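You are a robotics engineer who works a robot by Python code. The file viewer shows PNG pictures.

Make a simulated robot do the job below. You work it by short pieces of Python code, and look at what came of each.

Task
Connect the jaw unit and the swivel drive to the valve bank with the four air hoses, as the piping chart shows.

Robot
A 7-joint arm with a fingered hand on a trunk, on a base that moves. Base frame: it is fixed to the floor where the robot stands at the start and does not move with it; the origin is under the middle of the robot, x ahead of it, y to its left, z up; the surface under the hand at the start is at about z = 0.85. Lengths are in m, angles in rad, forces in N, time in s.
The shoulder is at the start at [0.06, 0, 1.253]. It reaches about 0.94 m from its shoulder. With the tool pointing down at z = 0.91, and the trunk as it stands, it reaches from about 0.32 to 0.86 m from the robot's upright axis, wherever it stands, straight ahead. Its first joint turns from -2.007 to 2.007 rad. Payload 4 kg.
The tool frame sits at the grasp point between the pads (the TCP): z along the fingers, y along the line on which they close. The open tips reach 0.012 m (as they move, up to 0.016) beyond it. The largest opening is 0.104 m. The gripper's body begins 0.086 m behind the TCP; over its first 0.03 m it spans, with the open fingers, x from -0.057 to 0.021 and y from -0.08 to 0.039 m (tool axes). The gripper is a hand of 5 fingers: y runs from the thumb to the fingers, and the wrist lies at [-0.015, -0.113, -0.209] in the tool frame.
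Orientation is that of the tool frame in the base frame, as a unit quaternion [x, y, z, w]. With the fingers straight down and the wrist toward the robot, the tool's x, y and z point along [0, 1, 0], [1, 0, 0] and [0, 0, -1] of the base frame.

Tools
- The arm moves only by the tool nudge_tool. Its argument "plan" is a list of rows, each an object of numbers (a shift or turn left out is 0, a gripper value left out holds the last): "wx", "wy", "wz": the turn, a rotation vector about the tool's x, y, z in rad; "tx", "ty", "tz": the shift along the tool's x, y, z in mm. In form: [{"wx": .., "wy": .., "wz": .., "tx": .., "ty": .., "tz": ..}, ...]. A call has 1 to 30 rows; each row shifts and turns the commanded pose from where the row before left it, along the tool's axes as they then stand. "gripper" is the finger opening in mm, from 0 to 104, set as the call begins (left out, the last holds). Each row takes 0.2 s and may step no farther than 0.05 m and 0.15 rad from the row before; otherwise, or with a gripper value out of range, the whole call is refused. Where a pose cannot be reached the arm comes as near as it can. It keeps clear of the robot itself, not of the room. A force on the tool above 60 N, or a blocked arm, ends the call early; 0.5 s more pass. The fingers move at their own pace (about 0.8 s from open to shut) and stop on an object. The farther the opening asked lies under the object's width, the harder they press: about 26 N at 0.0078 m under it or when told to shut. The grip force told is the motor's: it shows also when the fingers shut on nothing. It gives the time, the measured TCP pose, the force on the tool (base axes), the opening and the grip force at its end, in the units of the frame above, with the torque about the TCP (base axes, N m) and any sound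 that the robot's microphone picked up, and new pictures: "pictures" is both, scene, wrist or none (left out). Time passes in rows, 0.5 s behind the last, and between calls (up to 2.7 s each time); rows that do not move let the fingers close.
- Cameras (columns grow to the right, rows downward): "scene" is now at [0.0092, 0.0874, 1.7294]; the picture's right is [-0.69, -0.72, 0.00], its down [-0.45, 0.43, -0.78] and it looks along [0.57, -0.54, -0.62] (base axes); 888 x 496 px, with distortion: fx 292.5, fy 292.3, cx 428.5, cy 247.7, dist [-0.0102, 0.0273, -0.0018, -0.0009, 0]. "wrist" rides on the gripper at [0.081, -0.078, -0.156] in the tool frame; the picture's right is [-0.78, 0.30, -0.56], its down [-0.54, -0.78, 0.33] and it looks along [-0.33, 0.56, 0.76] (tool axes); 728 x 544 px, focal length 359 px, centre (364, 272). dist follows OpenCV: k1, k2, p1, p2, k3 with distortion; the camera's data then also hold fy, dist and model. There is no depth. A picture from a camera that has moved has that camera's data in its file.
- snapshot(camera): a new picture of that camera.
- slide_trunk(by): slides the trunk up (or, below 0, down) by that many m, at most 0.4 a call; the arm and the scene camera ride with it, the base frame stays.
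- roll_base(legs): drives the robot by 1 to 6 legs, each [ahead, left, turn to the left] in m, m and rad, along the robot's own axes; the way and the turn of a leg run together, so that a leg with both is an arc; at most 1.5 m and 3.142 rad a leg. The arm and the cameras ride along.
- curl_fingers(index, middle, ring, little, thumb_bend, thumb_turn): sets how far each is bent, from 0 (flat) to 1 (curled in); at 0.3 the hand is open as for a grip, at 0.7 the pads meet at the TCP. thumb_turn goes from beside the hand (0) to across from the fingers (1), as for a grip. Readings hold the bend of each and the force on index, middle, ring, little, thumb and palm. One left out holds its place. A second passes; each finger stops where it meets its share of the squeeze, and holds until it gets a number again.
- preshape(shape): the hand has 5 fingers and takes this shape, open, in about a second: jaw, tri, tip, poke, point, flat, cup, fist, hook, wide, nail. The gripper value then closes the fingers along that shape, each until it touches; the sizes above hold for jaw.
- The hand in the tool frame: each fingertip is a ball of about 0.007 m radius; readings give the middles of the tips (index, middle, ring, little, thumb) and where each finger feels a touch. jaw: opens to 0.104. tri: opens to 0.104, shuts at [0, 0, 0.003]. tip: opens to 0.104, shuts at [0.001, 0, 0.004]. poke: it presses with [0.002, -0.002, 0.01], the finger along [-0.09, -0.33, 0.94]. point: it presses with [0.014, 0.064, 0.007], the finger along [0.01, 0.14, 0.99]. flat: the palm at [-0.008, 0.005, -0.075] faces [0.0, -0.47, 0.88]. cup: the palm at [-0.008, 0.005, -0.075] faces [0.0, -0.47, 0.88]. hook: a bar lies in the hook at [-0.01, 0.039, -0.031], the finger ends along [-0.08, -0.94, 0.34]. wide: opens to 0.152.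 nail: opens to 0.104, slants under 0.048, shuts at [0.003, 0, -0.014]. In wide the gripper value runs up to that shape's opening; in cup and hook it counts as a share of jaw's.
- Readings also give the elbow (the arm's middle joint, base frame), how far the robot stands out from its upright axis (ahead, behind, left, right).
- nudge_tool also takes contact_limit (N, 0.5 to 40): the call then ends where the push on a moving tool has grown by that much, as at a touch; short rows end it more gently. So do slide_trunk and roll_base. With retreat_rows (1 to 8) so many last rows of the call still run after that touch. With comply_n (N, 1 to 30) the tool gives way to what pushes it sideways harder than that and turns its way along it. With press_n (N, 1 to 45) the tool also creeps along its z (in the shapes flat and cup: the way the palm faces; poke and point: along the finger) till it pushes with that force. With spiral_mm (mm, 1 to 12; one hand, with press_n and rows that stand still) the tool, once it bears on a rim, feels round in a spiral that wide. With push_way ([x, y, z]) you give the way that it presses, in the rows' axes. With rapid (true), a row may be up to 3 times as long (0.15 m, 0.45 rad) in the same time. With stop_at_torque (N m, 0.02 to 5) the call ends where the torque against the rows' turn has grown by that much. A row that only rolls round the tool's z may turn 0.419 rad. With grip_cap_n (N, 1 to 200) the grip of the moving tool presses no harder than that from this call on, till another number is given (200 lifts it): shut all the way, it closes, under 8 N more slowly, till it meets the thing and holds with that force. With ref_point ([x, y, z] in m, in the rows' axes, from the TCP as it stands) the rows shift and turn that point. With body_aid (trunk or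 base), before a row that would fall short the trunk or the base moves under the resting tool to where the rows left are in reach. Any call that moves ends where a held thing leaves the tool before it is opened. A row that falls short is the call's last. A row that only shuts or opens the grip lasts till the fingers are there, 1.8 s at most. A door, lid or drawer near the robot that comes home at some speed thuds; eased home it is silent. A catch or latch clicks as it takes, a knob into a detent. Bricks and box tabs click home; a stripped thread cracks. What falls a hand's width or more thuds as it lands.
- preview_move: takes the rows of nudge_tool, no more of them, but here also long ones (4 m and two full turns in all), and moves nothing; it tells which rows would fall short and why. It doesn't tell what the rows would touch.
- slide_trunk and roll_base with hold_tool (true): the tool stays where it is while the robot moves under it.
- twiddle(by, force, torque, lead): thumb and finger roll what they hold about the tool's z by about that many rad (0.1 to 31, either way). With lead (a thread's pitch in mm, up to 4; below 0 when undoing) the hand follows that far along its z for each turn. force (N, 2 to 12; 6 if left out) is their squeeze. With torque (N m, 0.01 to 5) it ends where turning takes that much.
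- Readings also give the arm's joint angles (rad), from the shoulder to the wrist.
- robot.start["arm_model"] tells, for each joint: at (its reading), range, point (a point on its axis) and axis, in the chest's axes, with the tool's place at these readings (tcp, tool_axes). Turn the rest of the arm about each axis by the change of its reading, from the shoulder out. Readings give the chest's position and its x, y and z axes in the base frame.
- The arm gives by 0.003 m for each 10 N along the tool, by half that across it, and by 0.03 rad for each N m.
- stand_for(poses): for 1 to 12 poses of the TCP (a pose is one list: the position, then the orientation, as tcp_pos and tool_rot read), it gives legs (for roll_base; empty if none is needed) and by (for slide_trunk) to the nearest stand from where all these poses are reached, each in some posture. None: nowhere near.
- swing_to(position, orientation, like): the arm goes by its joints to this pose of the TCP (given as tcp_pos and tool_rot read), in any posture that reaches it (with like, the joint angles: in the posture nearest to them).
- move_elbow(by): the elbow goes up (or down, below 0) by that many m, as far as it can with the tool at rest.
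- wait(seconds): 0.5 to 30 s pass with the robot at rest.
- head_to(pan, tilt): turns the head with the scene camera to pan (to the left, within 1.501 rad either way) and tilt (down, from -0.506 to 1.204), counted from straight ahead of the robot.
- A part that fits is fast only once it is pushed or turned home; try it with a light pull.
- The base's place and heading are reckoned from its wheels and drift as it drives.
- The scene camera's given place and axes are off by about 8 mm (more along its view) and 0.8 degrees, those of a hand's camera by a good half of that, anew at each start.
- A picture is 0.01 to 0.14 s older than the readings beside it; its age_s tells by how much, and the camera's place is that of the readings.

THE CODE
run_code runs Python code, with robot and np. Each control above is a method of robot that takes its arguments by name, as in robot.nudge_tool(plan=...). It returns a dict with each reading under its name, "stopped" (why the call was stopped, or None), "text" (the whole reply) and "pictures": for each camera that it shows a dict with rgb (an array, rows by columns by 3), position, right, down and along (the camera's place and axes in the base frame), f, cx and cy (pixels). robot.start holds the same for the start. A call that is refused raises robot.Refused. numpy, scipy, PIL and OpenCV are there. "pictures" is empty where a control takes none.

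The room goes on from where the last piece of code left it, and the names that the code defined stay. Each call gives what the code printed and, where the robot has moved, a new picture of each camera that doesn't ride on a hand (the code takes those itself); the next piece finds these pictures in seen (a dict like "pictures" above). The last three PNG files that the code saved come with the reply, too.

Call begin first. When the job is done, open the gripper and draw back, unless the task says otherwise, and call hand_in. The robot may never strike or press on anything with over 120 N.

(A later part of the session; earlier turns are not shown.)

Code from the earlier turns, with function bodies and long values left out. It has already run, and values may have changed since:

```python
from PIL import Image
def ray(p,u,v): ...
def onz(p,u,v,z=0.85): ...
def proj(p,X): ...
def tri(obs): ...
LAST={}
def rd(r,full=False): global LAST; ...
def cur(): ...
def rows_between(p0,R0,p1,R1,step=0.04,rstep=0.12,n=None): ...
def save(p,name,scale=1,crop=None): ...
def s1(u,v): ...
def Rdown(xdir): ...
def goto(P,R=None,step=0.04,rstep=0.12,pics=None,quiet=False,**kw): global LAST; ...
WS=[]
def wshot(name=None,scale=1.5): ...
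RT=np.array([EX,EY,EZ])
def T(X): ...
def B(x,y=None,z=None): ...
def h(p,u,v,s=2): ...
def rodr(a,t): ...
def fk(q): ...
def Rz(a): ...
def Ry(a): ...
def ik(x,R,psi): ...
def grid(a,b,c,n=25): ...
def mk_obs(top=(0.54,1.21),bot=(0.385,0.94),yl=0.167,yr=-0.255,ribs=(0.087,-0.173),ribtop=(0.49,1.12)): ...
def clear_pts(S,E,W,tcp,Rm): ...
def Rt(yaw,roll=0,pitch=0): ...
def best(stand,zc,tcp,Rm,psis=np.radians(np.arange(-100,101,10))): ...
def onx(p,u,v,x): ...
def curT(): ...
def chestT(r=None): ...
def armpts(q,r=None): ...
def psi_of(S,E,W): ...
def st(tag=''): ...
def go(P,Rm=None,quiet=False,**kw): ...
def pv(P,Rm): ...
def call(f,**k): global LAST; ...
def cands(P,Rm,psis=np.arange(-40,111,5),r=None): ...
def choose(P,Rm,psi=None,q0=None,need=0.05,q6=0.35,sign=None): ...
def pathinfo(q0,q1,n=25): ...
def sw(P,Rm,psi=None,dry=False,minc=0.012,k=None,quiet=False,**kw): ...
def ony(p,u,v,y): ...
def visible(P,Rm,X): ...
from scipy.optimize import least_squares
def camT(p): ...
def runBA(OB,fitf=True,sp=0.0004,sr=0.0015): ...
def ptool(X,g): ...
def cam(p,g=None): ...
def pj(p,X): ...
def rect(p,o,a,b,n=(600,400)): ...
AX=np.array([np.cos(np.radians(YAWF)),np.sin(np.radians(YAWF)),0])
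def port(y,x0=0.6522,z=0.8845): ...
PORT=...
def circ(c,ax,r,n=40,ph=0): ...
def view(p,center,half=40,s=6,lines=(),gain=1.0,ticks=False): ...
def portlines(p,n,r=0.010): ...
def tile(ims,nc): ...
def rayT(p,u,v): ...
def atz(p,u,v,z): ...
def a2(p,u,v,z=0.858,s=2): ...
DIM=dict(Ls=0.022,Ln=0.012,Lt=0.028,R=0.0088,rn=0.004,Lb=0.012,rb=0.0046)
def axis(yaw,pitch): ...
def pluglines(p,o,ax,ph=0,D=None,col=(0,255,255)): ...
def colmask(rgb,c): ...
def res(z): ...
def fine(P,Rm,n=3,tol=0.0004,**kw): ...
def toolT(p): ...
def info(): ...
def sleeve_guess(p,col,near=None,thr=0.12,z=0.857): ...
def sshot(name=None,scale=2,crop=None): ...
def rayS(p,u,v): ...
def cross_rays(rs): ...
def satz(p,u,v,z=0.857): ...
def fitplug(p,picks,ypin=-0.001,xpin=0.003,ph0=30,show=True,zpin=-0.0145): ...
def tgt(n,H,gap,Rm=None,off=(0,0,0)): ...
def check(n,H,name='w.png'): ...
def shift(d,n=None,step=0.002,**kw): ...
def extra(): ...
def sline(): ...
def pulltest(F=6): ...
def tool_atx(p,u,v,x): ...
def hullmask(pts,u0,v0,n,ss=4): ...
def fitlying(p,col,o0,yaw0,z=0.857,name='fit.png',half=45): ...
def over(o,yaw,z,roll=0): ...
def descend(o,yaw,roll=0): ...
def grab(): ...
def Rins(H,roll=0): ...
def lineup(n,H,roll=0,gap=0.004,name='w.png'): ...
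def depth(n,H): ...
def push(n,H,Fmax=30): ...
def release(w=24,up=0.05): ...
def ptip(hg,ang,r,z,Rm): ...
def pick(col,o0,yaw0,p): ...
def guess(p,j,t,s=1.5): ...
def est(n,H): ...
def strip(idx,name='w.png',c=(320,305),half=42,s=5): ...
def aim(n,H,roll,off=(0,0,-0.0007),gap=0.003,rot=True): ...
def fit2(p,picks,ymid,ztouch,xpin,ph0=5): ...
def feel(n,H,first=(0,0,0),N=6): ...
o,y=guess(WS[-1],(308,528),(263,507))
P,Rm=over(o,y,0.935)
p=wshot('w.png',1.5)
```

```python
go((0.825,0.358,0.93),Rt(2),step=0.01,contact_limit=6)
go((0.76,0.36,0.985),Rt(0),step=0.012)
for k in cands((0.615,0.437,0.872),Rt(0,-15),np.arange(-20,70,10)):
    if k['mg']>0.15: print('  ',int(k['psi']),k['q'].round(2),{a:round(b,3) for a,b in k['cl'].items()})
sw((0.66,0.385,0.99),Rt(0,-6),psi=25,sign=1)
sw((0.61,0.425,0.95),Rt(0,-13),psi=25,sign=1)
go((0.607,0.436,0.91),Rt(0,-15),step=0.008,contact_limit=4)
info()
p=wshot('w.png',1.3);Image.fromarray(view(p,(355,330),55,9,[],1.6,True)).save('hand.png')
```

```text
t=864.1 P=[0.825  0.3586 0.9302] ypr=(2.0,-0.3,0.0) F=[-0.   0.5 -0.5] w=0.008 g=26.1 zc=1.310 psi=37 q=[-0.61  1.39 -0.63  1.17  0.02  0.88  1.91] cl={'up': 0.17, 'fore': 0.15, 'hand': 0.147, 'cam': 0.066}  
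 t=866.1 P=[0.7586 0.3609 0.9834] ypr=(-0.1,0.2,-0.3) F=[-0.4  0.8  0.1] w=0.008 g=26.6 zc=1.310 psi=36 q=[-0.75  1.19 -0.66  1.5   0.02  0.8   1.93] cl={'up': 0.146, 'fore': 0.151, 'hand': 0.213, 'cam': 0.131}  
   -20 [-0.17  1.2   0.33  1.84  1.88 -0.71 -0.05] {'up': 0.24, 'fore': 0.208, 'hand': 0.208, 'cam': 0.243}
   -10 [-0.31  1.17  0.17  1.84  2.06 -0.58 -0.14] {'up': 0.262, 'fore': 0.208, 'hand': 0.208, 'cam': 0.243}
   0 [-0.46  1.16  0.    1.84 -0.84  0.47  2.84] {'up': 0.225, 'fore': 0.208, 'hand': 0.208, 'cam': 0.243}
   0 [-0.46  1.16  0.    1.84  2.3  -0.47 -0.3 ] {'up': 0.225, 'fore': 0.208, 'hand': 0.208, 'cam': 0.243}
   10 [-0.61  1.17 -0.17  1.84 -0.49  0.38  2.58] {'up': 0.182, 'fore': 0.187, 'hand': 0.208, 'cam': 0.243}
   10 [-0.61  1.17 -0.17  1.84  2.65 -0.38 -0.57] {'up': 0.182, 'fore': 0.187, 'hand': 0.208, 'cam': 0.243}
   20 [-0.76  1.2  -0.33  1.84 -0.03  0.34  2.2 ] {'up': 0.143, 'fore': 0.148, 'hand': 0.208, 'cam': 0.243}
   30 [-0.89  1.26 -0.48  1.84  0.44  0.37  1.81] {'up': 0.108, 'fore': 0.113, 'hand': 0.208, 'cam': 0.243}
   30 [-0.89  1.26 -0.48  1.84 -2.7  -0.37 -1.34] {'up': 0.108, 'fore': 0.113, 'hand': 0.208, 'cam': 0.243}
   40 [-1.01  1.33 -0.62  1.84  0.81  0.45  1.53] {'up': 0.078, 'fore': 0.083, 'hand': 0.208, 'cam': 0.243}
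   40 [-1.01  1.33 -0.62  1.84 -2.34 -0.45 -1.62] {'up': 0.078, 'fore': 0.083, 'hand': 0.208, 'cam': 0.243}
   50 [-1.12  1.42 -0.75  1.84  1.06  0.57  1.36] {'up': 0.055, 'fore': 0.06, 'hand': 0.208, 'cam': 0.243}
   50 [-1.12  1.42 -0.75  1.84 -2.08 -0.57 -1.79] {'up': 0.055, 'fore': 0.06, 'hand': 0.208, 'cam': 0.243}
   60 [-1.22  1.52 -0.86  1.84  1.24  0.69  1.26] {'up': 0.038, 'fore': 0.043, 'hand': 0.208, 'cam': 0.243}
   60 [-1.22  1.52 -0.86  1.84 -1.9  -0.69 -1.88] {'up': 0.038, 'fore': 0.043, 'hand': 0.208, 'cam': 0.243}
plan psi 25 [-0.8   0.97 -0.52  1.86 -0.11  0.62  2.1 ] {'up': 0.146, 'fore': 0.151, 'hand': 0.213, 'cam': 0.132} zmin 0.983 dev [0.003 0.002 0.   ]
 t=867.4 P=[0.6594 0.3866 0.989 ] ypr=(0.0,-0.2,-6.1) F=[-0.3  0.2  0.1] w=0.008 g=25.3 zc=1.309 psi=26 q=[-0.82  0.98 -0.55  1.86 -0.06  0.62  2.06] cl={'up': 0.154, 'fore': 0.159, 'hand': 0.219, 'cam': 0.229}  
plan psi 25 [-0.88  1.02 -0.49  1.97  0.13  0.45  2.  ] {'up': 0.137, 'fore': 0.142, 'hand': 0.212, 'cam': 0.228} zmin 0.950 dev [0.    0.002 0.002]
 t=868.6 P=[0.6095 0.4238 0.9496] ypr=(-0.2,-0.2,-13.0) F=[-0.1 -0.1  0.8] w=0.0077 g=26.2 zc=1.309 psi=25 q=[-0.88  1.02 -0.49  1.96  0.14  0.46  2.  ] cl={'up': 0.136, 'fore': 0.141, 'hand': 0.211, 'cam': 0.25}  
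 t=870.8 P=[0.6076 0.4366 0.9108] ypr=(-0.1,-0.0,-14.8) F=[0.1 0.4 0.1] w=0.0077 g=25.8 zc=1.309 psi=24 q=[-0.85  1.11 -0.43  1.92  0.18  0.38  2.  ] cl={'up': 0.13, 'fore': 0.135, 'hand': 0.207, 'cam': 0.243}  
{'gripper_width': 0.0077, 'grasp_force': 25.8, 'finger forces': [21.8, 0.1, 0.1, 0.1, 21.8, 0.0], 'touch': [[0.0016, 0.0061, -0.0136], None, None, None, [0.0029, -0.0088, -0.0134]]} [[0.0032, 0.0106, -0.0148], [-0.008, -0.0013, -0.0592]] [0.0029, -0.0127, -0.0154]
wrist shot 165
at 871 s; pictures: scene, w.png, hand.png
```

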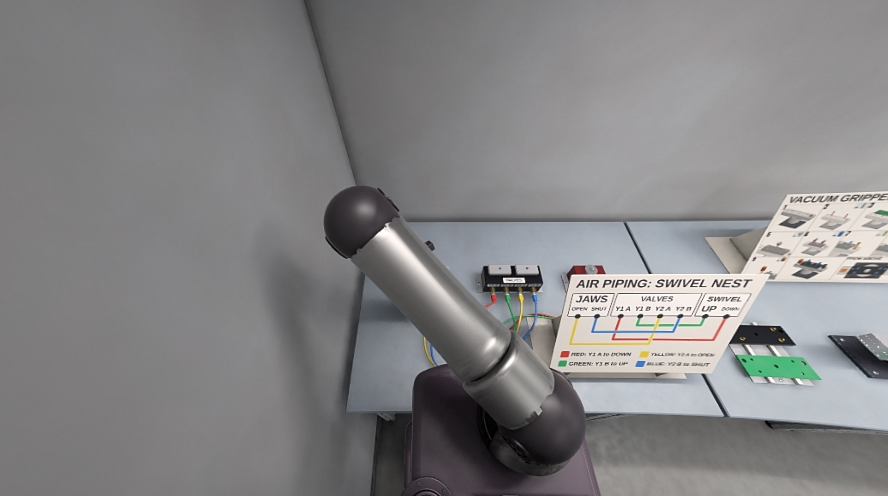

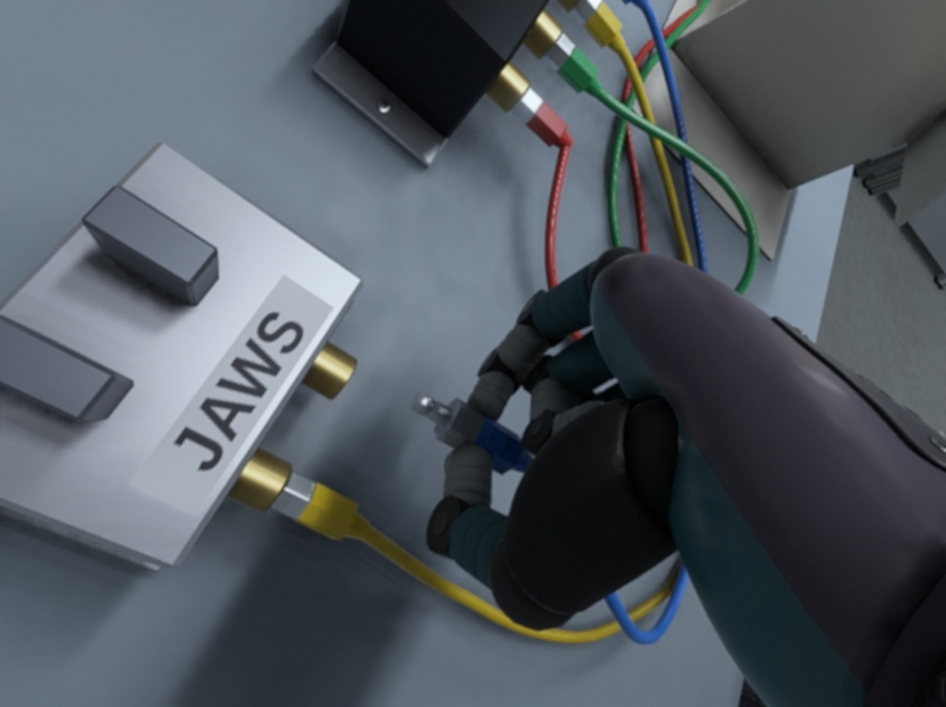

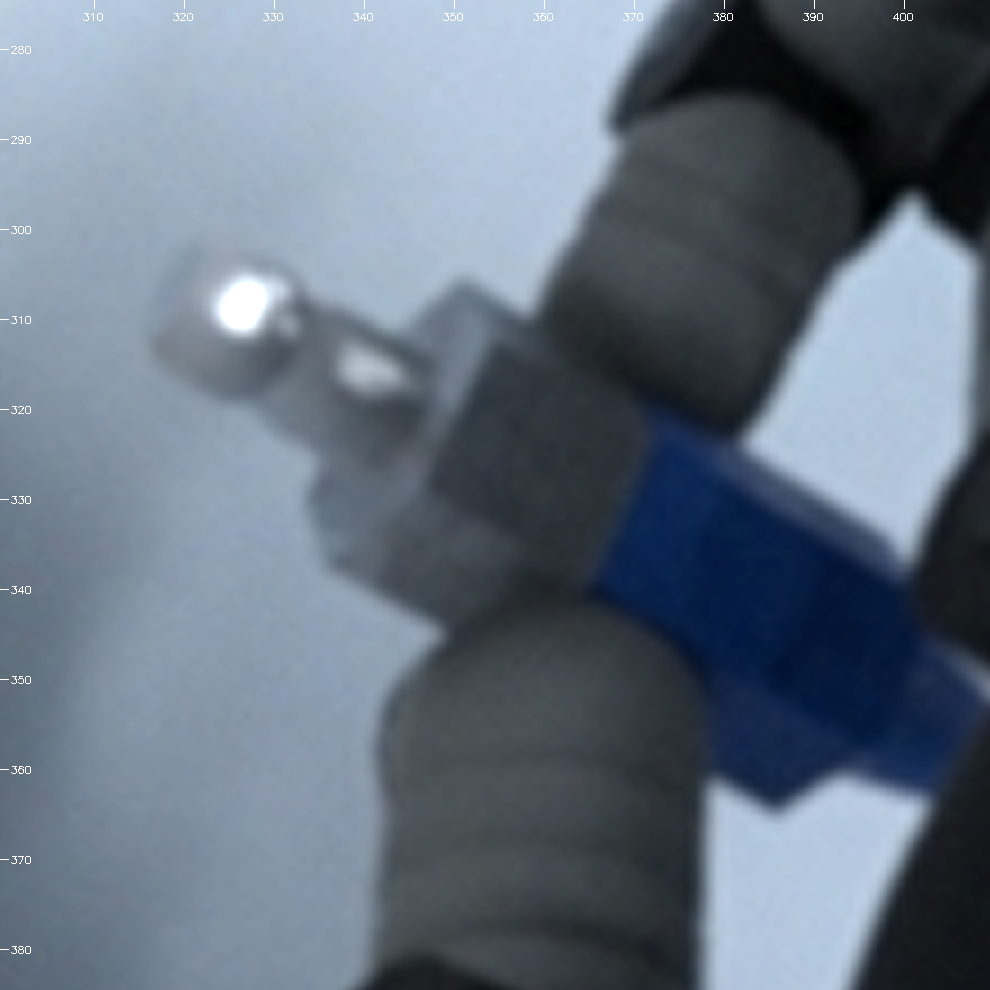

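```python
H=fit2(WS[-1],dict(ball=(325,310.3),n0=(351.3,305.5),n1=(354.3,312.5),n2=(346.5,329.5),n3=(336,337.5),n4=(333.7,329.5),j1=(373,323),j2=(365.5,340),r0=(398.5,334),r1=(402,342),r3=(385.7,365)),-0.0012,-0.014,0.003,ph0=10)
RL=-15
P,Rm=tgt('SHUT',H,0.005,Rins(H,RL),(0,0,-0.0005));print(P)
go((0.61,P[1],0.885),Rm,step=0.004,rstep=0.03,contact_limit=3)
if not LAST['stopped']: go(P,Rm,step=0.004,contact_limit=3)
info()
if not LAST['stopped']: aim('SHUT',H,RL,off=(0,0,-0.0005),gap=0.003,rot=False)
```

```text
o [ 0.0046 -0.0012 -0.0118] yaw(+y) -0.2 pitch(+z) 2.6 roll -1 ball [ 0.025  -0.0013 -0.0109] res [-0.8 -0.5  0.4  0.1  0.  -0.1 -0.1 -0.4  0.1  0.3  0.7  0.3  0.2  0.9
  0.3  0.4 -0.5 -0.4  1.1 -0.6 -0.8  0.3 -0.1  1.3 -0.1  0.3] sd [0.0003 0.0003 0.0006 0.6135 0.9691 1.3155]
o [ 0.0045 -0.0012 -0.0117] yaw(+y) -0.2 pitch(+z) 2.6 roll -1 ball [ 0.025  -0.0012 -0.0108] res [-0.7 -0.5  0.4  0.1  0.  -0.1 -0.1 -0.4  0.2  0.3  0.7  0.3  0.2  0.9
  0.2  0.3 -0.5 -0.4  1.1 -0.6 -0.8  0.3 -0.1  1.3 -0.1  0.3] sd [0.0003 0.0003 0.0006 0.6138 0.9701 1.3164]
o [ 0.0045 -0.0012 -0.0117] yaw(+y) -0.2 pitch(+z) 2.6 roll -1 ball [ 0.025  -0.0012 -0.0108] res [-0.7 -0.5  0.4  0.1  0.  -0.1 -0.1 -0.4  0.2  0.3  0.7  0.3  0.2  0.9
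  0.2  0.3 -0.5 -0.4  1.1 -0.6 -0.8  0.3 -0.1  1.3 -0.1  0.3] sd [0.0003 0.0003 0.0006 0.6138 0.9701 1.3165]
[0.6207 0.436  0.8722]
 t=872.6 P=[0.61   0.4373 0.8846] ypr=(-1.0,2.5,-15.2) F=[ 0.2  0.1 -0.5] w=0.0077 g=25.9 zc=1.309 psi=26 q=[-0.86  1.19 -0.42  1.9   0.22  0.3   2.04] cl={'up': 0.12, 'fore': 0.125, 'hand': 0.208, 'cam': 0.245}  
 t=874.0 P=[0.6198 0.4354 0.874 ] ypr=(-1.0,2.6,-15.1) F=[-0.5  0.6  0.5] w=0.0077 g=25.5 zc=1.309 psi=26 q=[-0.84  1.23 -0.42  1.85  0.22  0.31  2.03] cl={'up': 0.121, 'fore': 0.126, 'hand': 0.209, 'cam': 0.246}  
{'gripper_width': 0.0077, 'grasp_force': 25.5, 'finger forces': [21.8, 0.0, 0.1, 0.1, 21.7, 0.1], 'touch': [[0.0021, 0.0065, -0.014], None, None, None, [0.0025, -0.0098, -0.0139]]} [[0.0032, 0.0106, -0.0148], [-0.008, -0.0013, -0.0592]] [0.0029, -0.0127, -0.0154]
wrist shot 166
err [-2.2 -0.3  1.4]
wrist shot 167
err [ 0.3 -1.4  0.1]
wrist shot 168
err [ 0.3 -1.3 -0.3]
wrist shot 169
err [-0.3  1.6 -1.2]
wrist shot 170
ball - port (mm) [-7.2 -0.8  0.6]
at 876 s; pictures: scene, fit.png, w.png
```

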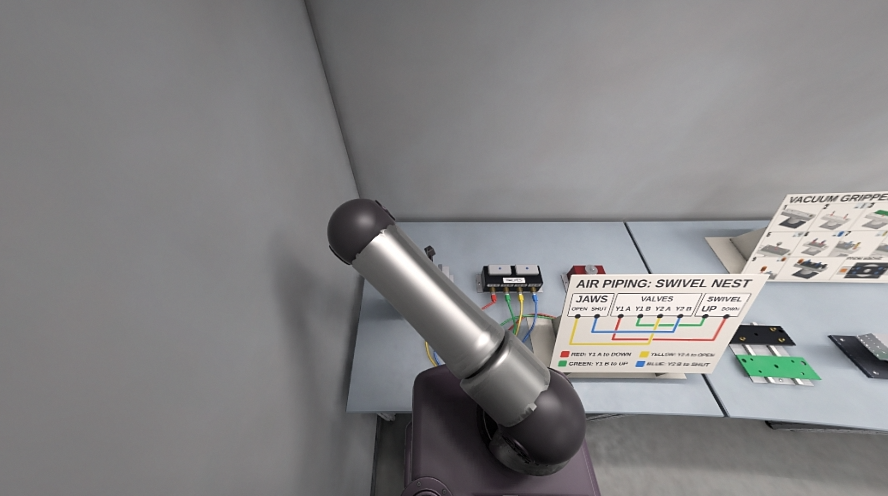

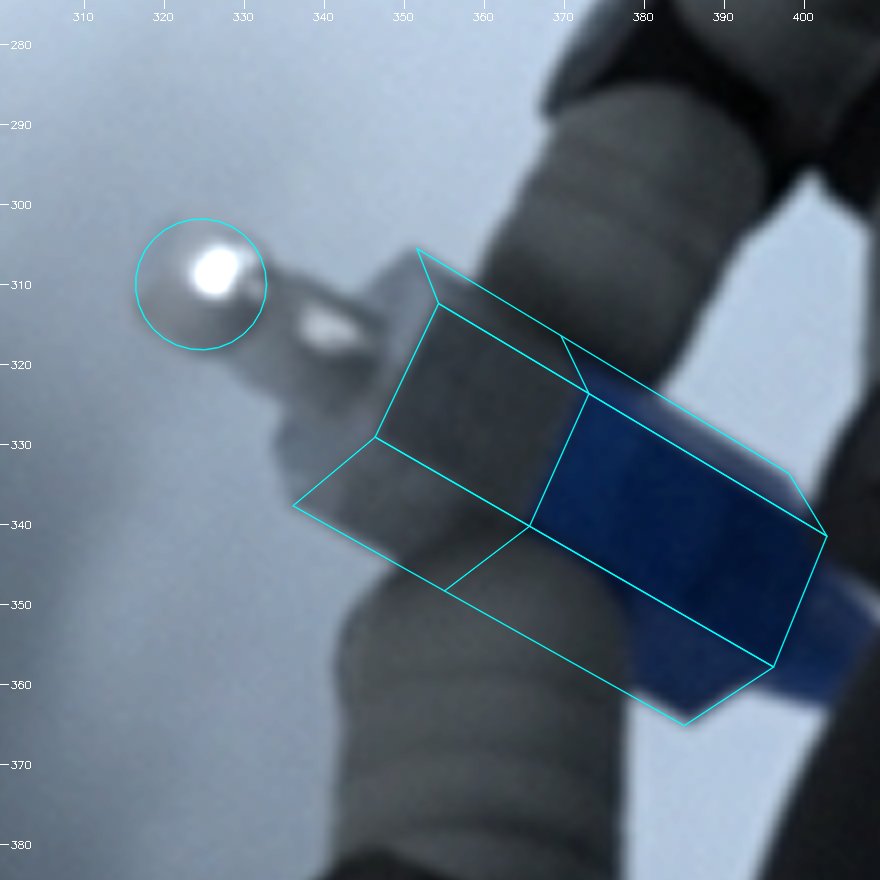

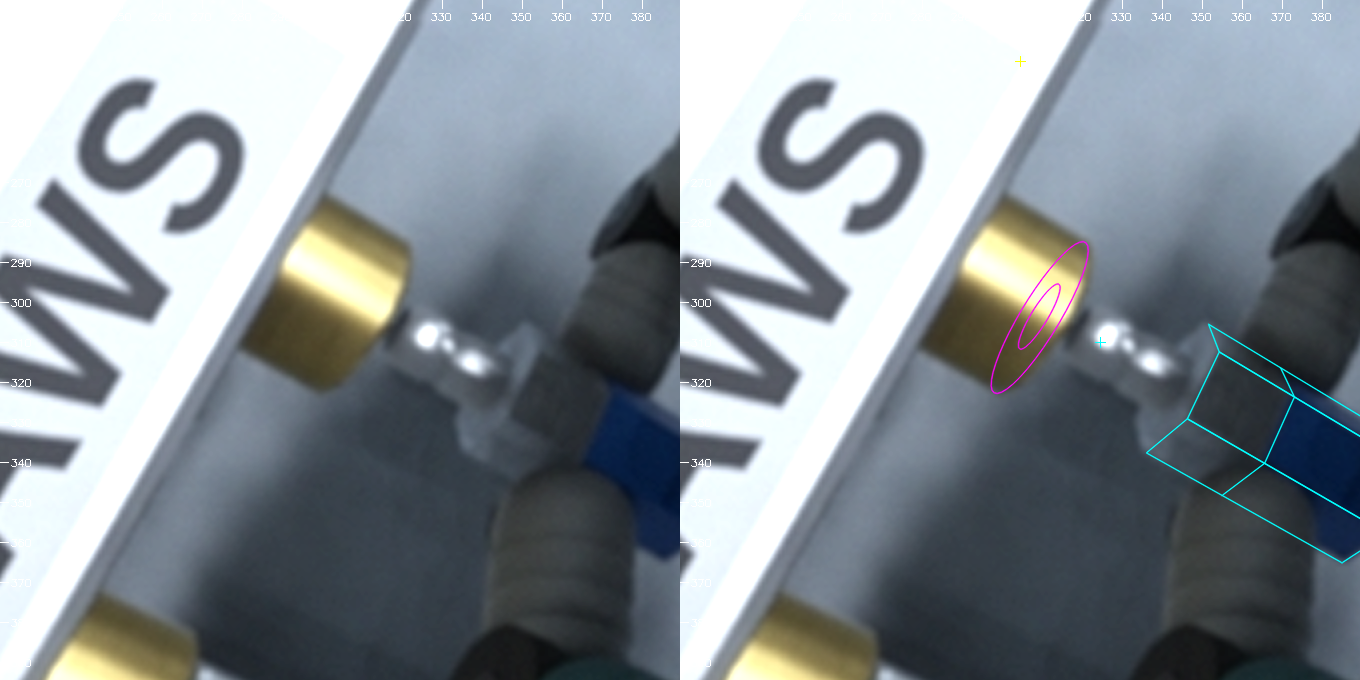

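```python
e=feel('SHUT',H,(-0.0003,0.0005,-0.001),N=7)
```

```text
P=[0.6243 0.4367 0.8714] F=[-0.1  0.1 -0.5] w=0.0077 g=25.7 ff=(21.8, 21.8) tips=(0.0032, 0.0029)  
wrist shot 171
[-5.7938  0.4741 -1.4331]
P=[0.6256 0.4385 0.871 ] F=[-0.3 -0.5  0.1] w=0.0077 g=25.6 ff=(21.8, 21.6) tips=(0.0032, 0.0029)  
wrist shot 172
[-4.093   1.8826 -1.4834]
P=[0.6274 0.4359 0.8708] F=[-0.5 -0.2 -0.5] w=0.0076 g=25.5 ff=(22.0, 21.4) tips=(0.0032, 0.0029)  
wrist shot 173
[-2.095   0.5036 -1.5096]
P=[0.6274 0.4377 0.8717] F=[-3.   0.6 -1.6] w=0.0076 g=26.2 ff=(21.9, 21.0) tips=(0.0032, 0.0023)  
wrist shot 174
[-1.7749  1.5475 -1.321 ]
P=[0.6291 0.437  0.8715] F=[-3.9 -0.5 -1.8] w=0.0076 g=25.9 ff=(22.1, 20.7) tips=(0.0032, 0.0026)  
wrist shot 175
[-0.8138  0.9971 -0.5564]
P=[0.6302 0.4367 0.872 ] F=[-4.3 -1.3 -0.8] w=0.0075 g=25.8 ff=(21.8, 20.0) tips=(0.0032, 0.0026)  
wrist shot 176
[ 0.4745  0.6196 -0.7004]
P=[0.6328 0.4368 0.8723] F=[-4.1 -1.9 -0.3] w=0.0075 g=25.9 ff=(22.6, 20.6) tips=(0.0043, 0.001)  
wrist shot 177
[ 2.9506  0.9906 -0.4323]
at 880 s; pictures: scene, w.png
```

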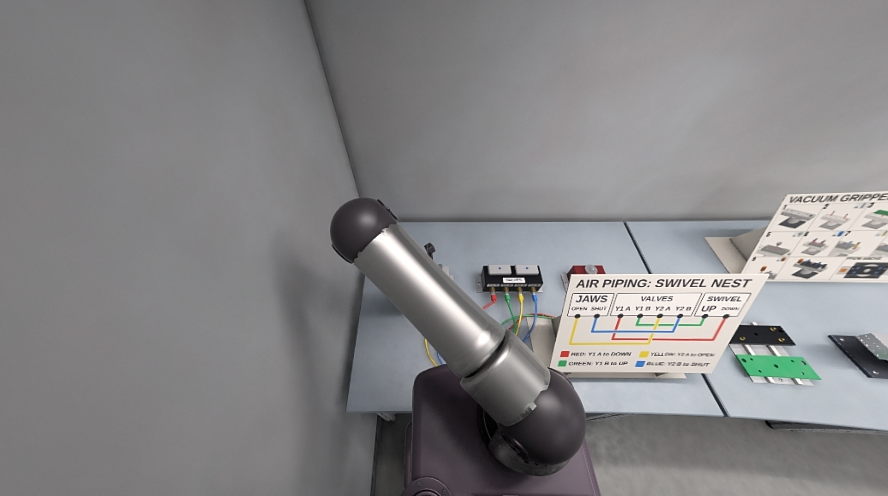

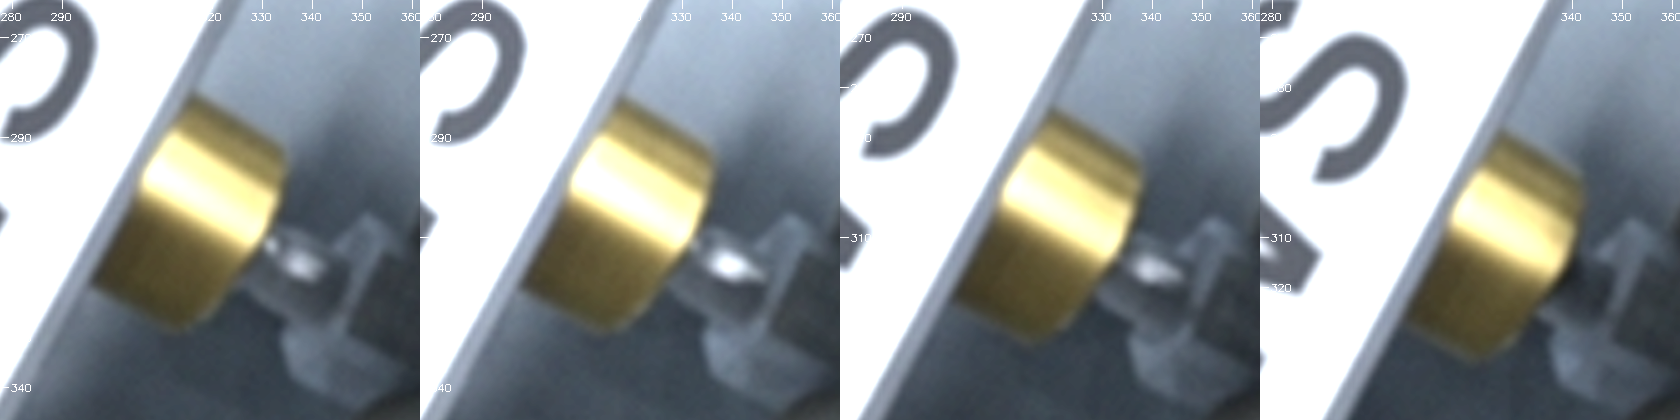

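```python
ok=push('SHUT',H);print(ok);st()
if ok:
    p=pulltest();Image.fromarray(view(p,(345,320),85,5,[],1.6,True)).save('hand.png')
else: check('SHUT',H,'w.png')
```

```text
d=3.2 P=[0.6329 0.4366 0.8722] F=[-5.9 -1.3 -1.1] w=0.0075 g=25.9 ff=(22.9, 20.3) tips=(0.0043, 0.001)  
d=4.7 P=[0.6345 0.4354 0.873 ] F=[-8.9 -0.8 -1. ] w=0.0075 g=25.9 ff=(22.9, 20.6) tips=(0.0025, 0.0005)  
d=5.2 P=[0.6349 0.4352 0.8728] F=[-11.4  -1.1  -0.5] w=0.0075 g=25.0 ff=(22.4, 21.3) tips=(0.0025, 0.0005)  
d=5.0 P=[0.6348 0.4346 0.8699] F=[-14.7   0.3  -0.4] w=0.0075 g=26.4 ff=(21.7, 21.6) tips=(0.0036, 0.0014)  
d=5.4 P=[0.6351 0.4346 0.8702] F=[-16.4   0.4  -1.3] w=0.0075 g=26.3 ff=(21.7, 21.5) tips=(0.0036, 0.0002)  
d=4.4 P=[0.6341 0.4364 0.8706] F=[-17.5   0.6  -0.5] w=0.0075 g=26.3 ff=(20.9, 22.0) tips=(0.0036, 0.0006)  
d=6.1 P=[0.6359 0.4356 0.8701] F=[-20.1   1.8   0.8] w=0.0075 g=25.9 ff=(20.5, 22.8) tips=(0.0036, -0.0009)  
d=6.2 P=[0.636  0.4355 0.8701] F=[-20.1   2.6  -1.4] w=0.0075 g=25.4 ff=(20.6, 22.6) tips=(0.0036, -0.0009)  
d=7.0 P=[0.6367 0.4344 0.8711] F=[-21.6   0.6  -2.1] w=0.0075 g=26.5 ff=(20.5, 22.0) tips=(0.0036, -0.0009)  
d=7.3 P=[0.637  0.4343 0.8702] F=[-22.5   2.1  -2.3] w=0.0075 g=26.0 ff=(19.9, 22.5) tips=(0.0036, -0.0019)  
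d=8.8 P=[0.6385 0.4355 0.8712] F=[-23.3   0.6  -2. ] w=0.0071 g=26.0 ff=(19.9, 22.1) tips=(0.0036, -0.0019)  
d=9.1 P=[0.6388 0.4356 0.8711] F=[-24.9  -0.3  -1.5] w=0.0071 g=25.9 ff=(20.0, 22.1) tips=(0.0036, -0.0019)  
d=10.0 P=[0.6397 0.4355 0.8696] F=[-26.    2.2  -2.2] w=0.007 g=26.3 ff=(19.6, 23.4) tips=(0.0036, -0.0024)  
d=10.3 P=[0.64   0.4348 0.8709] F=[-25.8   1.1  -2. ] w=0.007 g=25.8 ff=(19.7, 23.3) tips=(0.0036, -0.0024)  
d=11.9 P=[0.6416 0.4361 0.8707] F=[-26.7   1.3   0.7] w=0.0071 g=25.7 ff=(19.9, 24.1) tips=(0.0036, -0.0024)  
d=13.6 P=[0.6433 0.4368 0.8695] F=[-27.1   1.2   1.3] w=0.0077 g=25.9 ff=(20.0, 24.4) tips=(0.0036, -0.0024)  
d=13.4 P=[0.6432 0.4354 0.8706] F=[-28.    2.4   2.6] w=0.0078 g=26.1 ff=(19.6, 25.4) tips=(0.0036, -0.0024)  
d=14.8 P=[0.6445 0.4365 0.87  ] F=[-27.6   1.7  -0.3] w=0.0078 g=26.1 ff=(19.9, 24.3) tips=(0.0036, -0.0042)  
d=17.1 P=[0.6469 0.4371 0.8706] F=[-27.8   1.5  -0.2] w=0.0077 g=25.3 ff=(19.9, 23.4) tips=(0.0033, -0.0042)  
d=16.3 P=[0.646  0.4364 0.8706] F=[-28.4   1.2   1.4] w=0.0078 g=26.2 ff=(20.0, 24.1) tips=(0.0033, -0.0042)  
d=17.7 P=[0.6475 0.4371 0.8702] F=[-28.1   1.3   1.1] w=0.0078 g=26.3 ff=(20.2, 23.6) tips=(0.0033, -0.0031)  
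d=17.9 P=[0.6476 0.4373 0.8703] F=[-29.    2.6   1.9] w=0.0077 g=26.5 ff=(24.8, 23.9) tips=(0.004, -0.0031)  
d=18.0 P=[0.6477 0.4373 0.8703] F=[-30.6   1.2   0.9] w=0.007 g=26.2 ff=(26.4, 22.5) tips=(0.004, -0.0031)  
False
 t=890.6 P=[0.6477 0.4373 0.8703] ypr=(-1.9,2.5,-14.6) F=[-30.6   1.2   0.9] w=0.007 g=26.2 zc=1.309 psi=27 q=[-0.81  1.26 -0.44  1.74  0.22  0.39  2.02] cl={'up': 0.127, 'fore': 0.132, 'hand': 0.206, 'cam': 0.244}  
wrist shot 178
ball - port (mm) [19.7  0.  -2.2]
at 891 s; pictures: scene, w.png
```

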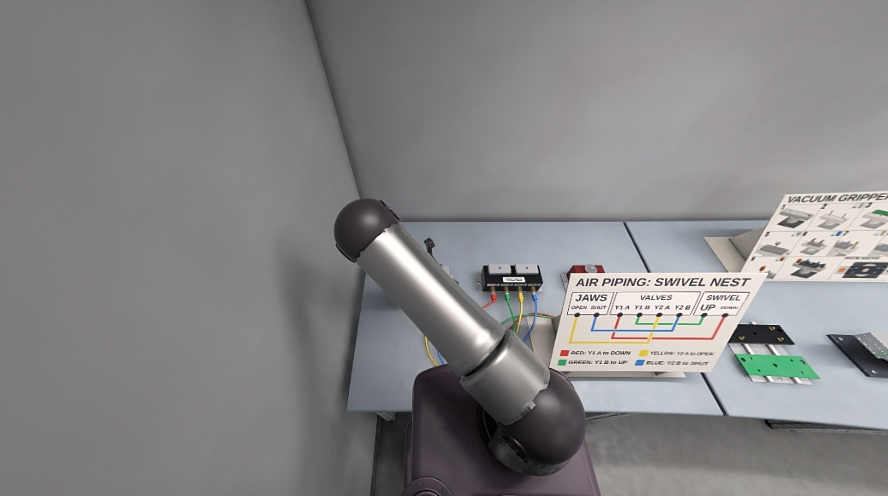

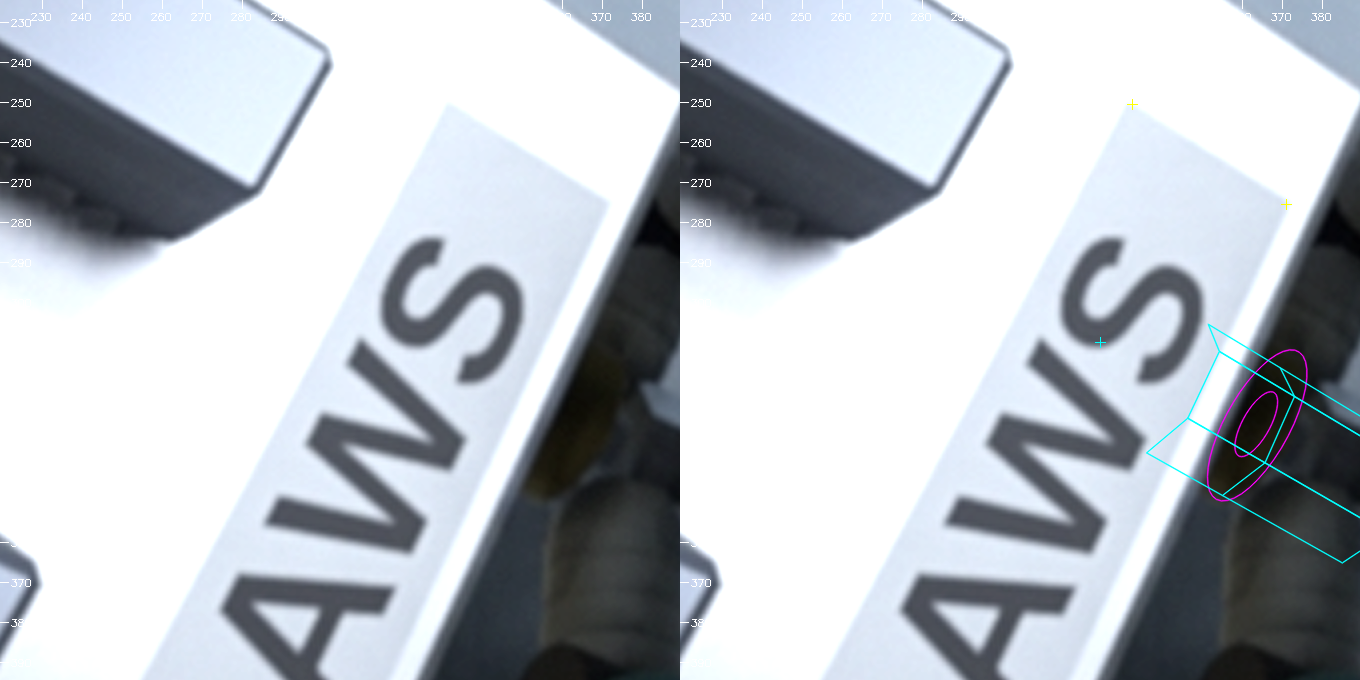

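```python
for i in range(12):
    f=T(LAST['ft_force'])[0]
    if f>-1.5:break
    shift(-AX*(0.003 if f<-6 else 0.0015),n=1);sline()
info();st()
p=wshot('w.png',1.3);Image.fromarray(view(p,(375,335),55,9,[],3.0,True)).save('hand.png')
```

```text
P=[0.6476 0.4374 0.8704] F=[-27.3   1.7  -0.3] w=0.0069 g=26.0 ff=(26.5, 21.9) tips=(0.004, -0.0031)  
P=[0.6471 0.4377 0.8702] F=[-21.4   1.2   1. ] w=0.0072 g=25.9 ff=(28.7, 22.5) tips=(0.0037, -0.0031)  
P=[0.6492 0.4371 0.8701] F=[-17.2   0.4  -1. ] w=0.0072 g=25.9 ff=(29.3, 21.3) tips=(0.0037, -0.0023)  
P=[0.6489 0.4371 0.87  ] F=[-12.4   0.4   0.1] w=0.0072 g=25.3 ff=(28.2, 22.5) tips=(0.0037, -0.0024)  
P=[0.6477 0.4383 0.8702] F=[-7.2  0.1 -2.9] w=0.0071 g=25.9 ff=(27.1, 21.4) tips=(0.0037, -0.0024)  
P=[0.6472 0.4381 0.87  ] F=[-2.7 -1.2 -2.8] w=0.0072 g=25.9 ff=(25.2, 21.0) tips=(0.0037, -0.0011)  
P=[0.6455 0.4373 0.871 ] F=[ 0.5 -1.  -2.7] w=0.0071 g=25.8 ff=(24.0, 20.7) tips=(0.0037, -0.0005)  
{'gripper_width': 0.0071, 'grasp_force': 25.8, 'finger forces': [24.0, 0.1, 0.0, 0.0, 20.7, 0.0], 'touch': [[0.0039, 0.0075, -0.0135], None, None, None, [0.0004, -0.0063, -0.0157]]} [[0.0037, 0.0089, -0.0143], [-0.008, -0.0013, -0.0592]] [-0.0005, -0.0117, -0.0161]
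 t=893.6 P=[0.6455 0.4373 0.871 ] ypr=(-1.3,3.0,-15.2) F=[ 0.5 -1.  -2.7] w=0.0071 g=25.8 zc=1.309 psi=27 q=[-0.82  1.25 -0.43  1.77  0.22  0.36  2.02] cl={'up': 0.125, 'fore': 0.13, 'hand': 0.206, 'cam': 0.245}  
wrist shot 179
at 894 s; pictures: scene, w.png, hand.png
```

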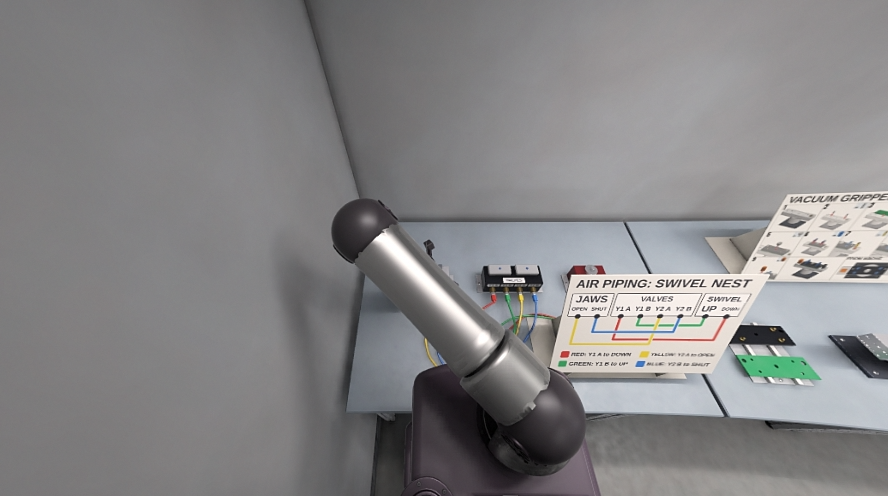

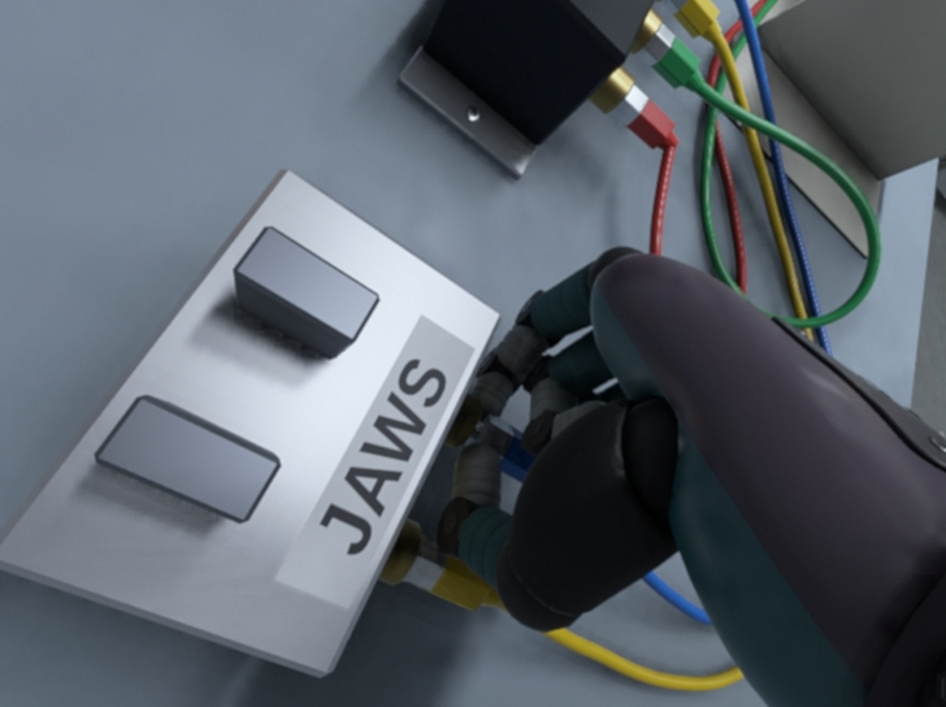

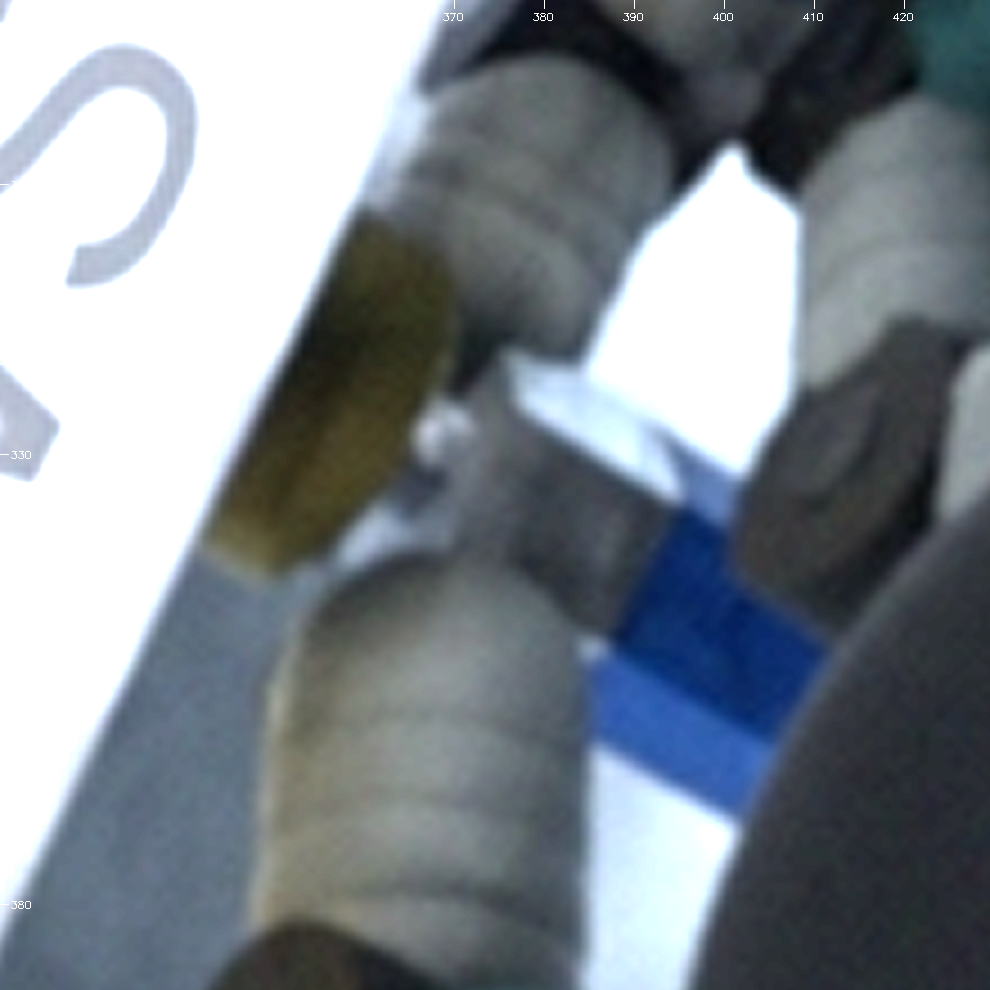

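```python
print([k for k in LAST if 'torq' in k.lower()])
shift((0,-0.0003,-0.0007),n=1);sline()
call('nudge_tool',plan=[{}]*2,gripper=19);sline()
P,Rm=curT();print(P)
Rn=Rt(-6,-15,0)
pin=np.array([0.003,-0.001,-0.0143])
Pn=PORT['SHUT']-AX*0.0235+np.array([0,0.0007,-0.0007])-Rn@pin;print(Pn)
go(Pn,Rn,step=0.004,rstep=0.03,contact_limit=3);info()
p=wshot('w.png',1.3);Image.fromarray(view(p,(355,330),60,8,[],2.0,True)).save('hand.png')
```

```text
['wrist_torque']
P=[0.6456 0.4376 0.8711] F=[ 2.3 -0.9 -1.5] w=0.0071 g=26.3 ff=(24.9, 20.8) tips=(0.0037, -0.0005)  
P=[0.6439 0.4387 0.8714] F=[-0.   0.5  0. ] w=0.0197 g=0.0 ff=(0.0, 0.0) tips=(0.0027, 0.0025)  
[0.6439 0.4387 0.8714]
[0.628  0.4377 0.8697]
 t=897.8 P=[0.6289 0.4378 0.8688] ypr=(-5.9,-0.4,-15.1) F=[-0.   0.5  0.7] w=0.0197 g=0.1 zc=1.309 psi=25 q=[-0.8   1.24 -0.41  1.77  0.25  0.43  2.03] cl={'up': 0.129, 'fore': 0.134, 'hand': 0.206, 'cam': 0.251}  
{'gripper_width': 0.0197, 'grasp_force': 0.1, 'finger forces': [0.1, 0.0, 0.0, 0.0, 0.0, 0.0]} [[0.0027, 0.0175, -0.0136], [-0.0083, -0.0032, -0.0469]] [0.0027, -0.0163, -0.0153]
wrist shot 180
at 898 s; pictures: scene, w.png, hand.png
```

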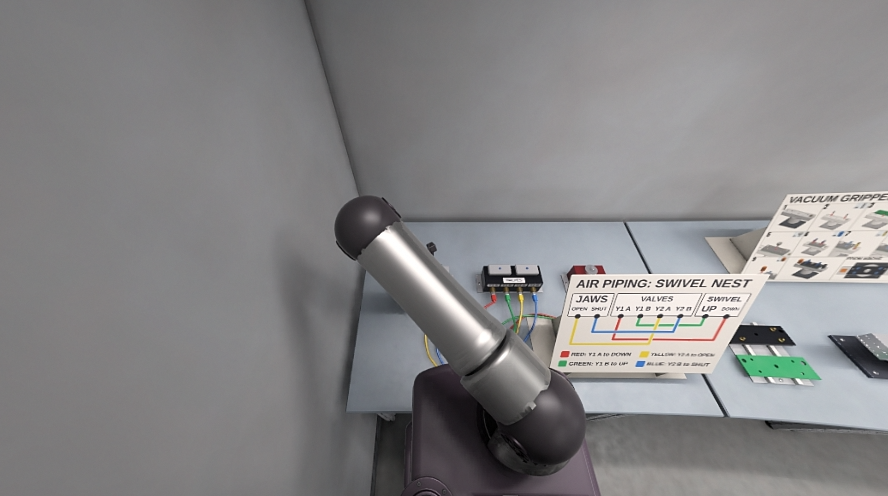

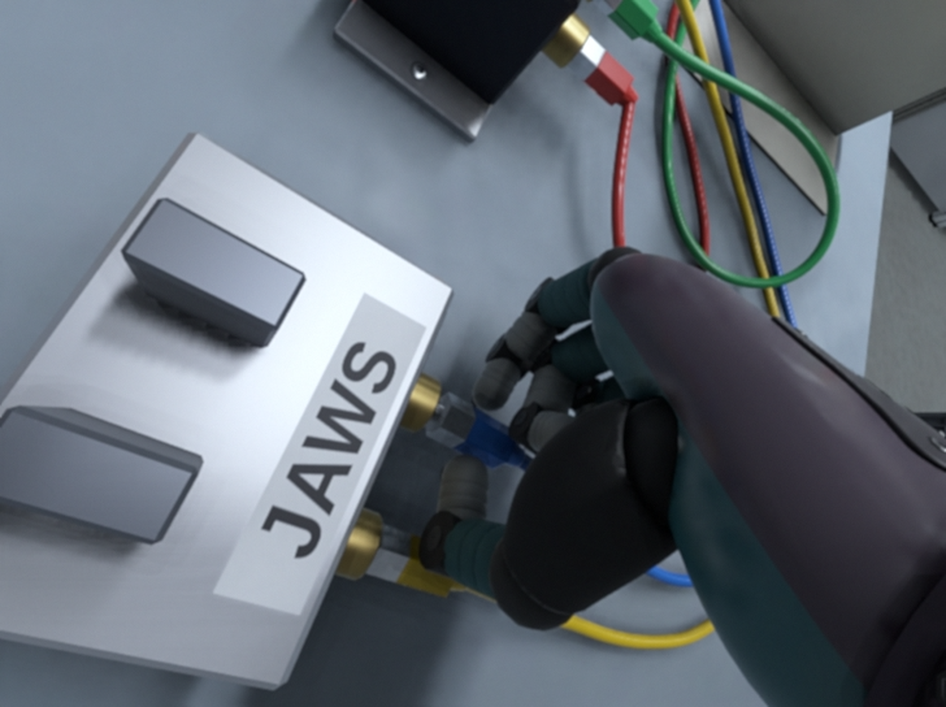

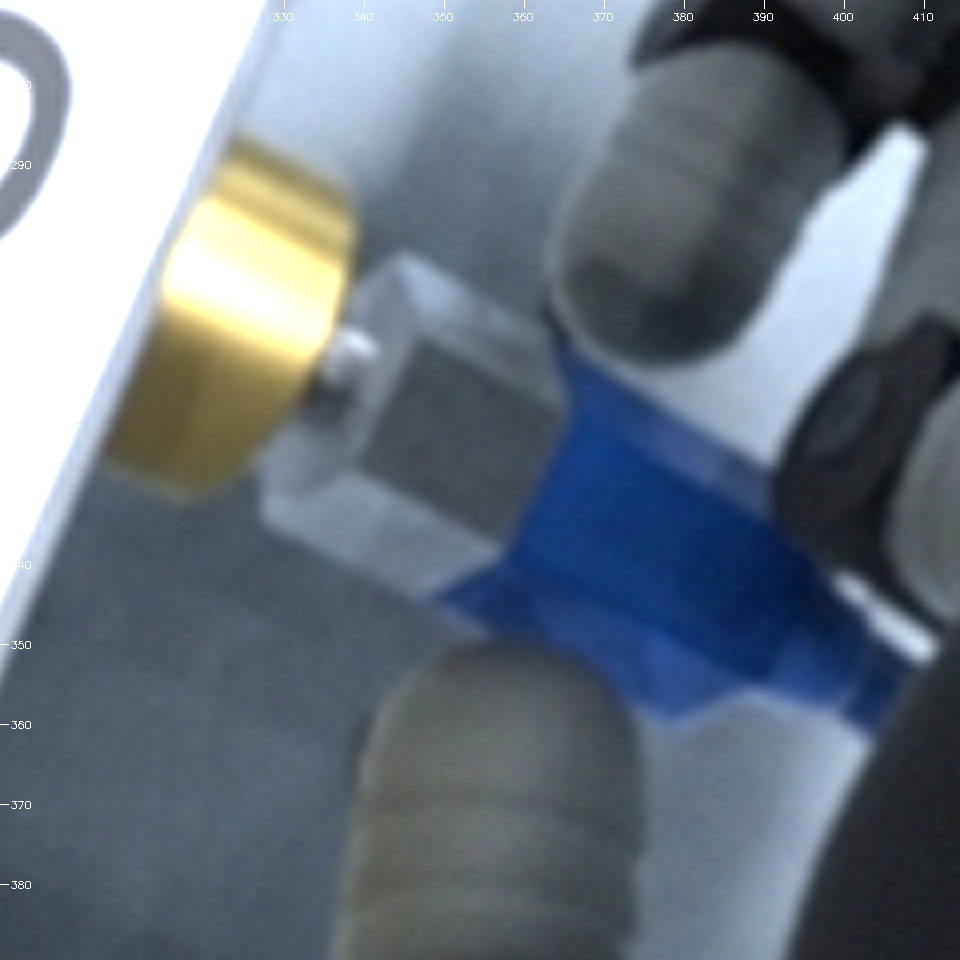

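```python
p=WS[-1];tp,R=toolT(p)
picks=dict(n0=(345,301),n1=(347,311),n2=(339,328),n3=(327.7,334.5),j1=(365.5,321),j2=(358,338),j3=(348.5,344.5),r3=(378.5,360.5))
portpx=np.array([(338.3+318)/2,(293.5+332.5)/2])
# port mouth point from the picture, at its known height
pm=atz(p,*portpx,0.8838);print('mouth',pm,PORT['SHUT'])
def un(z):
    ax=axis(z[1],z[2]) ; return pm-z[0]*ax,ax
def res(z):
    o,ax=un(z);out=[]
    for k,uv in picks.items():
        s={'n':DIM['Ln'],'j':0,'r':-DIM['Ls']}[k[0]]
        out+=list((pj(p,circ(o+s*ax,ax,DIM['R'],6,np.radians(z[3]))[int(k[1])])-uv))
    return np.array(out)
s=least_squares(res,[0.016,0,0,8],x_scale=[1e-3,1,1,3]);print(s.x,s.fun.round(1),np.sqrt(np.diag(np.linalg.inv(s.jac.T@s.jac)))*0.8)
o,ax=un(s.x);print('in tool',R.T@(o-tp),R.T@ax,DIM)
print(LAST['wrist_torque'])
```

```text
mouth [0.654  0.4354 0.8838] [0.6542 0.4338 0.8845]
[ 0.0145 -2.4026  0.3021  6.1048] [-0.1 -0.3 -0.  -0.7 -0.7 -0.   0.4  0.2  1.1  0.1  0.4  0.5 -0.8  0.1
 -0.  -0.3] [0.0001 0.5611 1.1816 1.5323]
in tool [ 0.0101 -0.0029 -0.0151] [ 0.9982 -0.0601  0.0085] {'Ls': 0.017, 'Ln': 0.0102, 'Lt': 0.0238, 'R': 0.008, 'rn': 0.0037, 'Lb': 0.0205, 'rb': 0.0046}
[0.0, 0.02, 0.04]
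at 898 s; pictures: none, as the robot has not moved
```

```python
def ml():
    P,Rm=curT();F=T0(LAST['ft_force']);Tq=T0(LAST['wrist_torque']);M=Tq+np.cross(P-PORT['SHUT'],F)
    print(f"P={P} F={F.round(1)} Mmouth={M.round(2)} ff={LAST['finger forces'][0]},{LAST['finger forces'][4]} tips={LAST['fingertips'][0][0]},{LAST['fingertips'][4][0]} w={LAST['gripper_width']}",LAST.get('heard',''))
    return F,M
T0=lambda v: RT@np.array(v,float)
shift((0,0.0013,0.0003),n=1)
call('nudge_tool',plan=[{}]*5,gripper=0);ml();info()
for i in range(3):
    F,M=ml()
    if np.abs(F[1:]+[0,0.3]).max()<1.5:break
    shift(np.r_[0,np.clip((F[1:]+[0,0.3])*0.0003,-0.001,0.001)],n=1)
p=wshot();Image.fromarray(view(p,(355,330),60,8,[],2.0,True)).save('hand.png')
```

```text
P=[0.6267 0.4392 0.8698] F=[-0.3 -0.4  0.1] Mmouth=[-0.   -0.    0.01] ff=22.8,22.7 tips=0.0037,0.0021 w=0.0081 
{'gripper_width': 0.0081, 'grasp_force': 25.7, 'finger forces': [22.8, 0.0, 0.1, 0.0, 22.7, 0.0], 'touch': [[0.0035, 0.0076, -0.0147], None, None, None, [0.0032, -0.0071, -0.0161]]} [[0.0037, 0.0108, -0.0134], [-0.0095, -0.0037, -0.0567]] [0.0021, -0.0113, -0.0159]
P=[0.6267 0.4392 0.8698] F=[-0.3 -0.4  0.1] Mmouth=[-0.   -0.    0.01] ff=22.8,22.7 tips=0.0037,0.0021 w=0.0081 
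wrist shot 181
at 900 s; pictures: scene, hand.png
```

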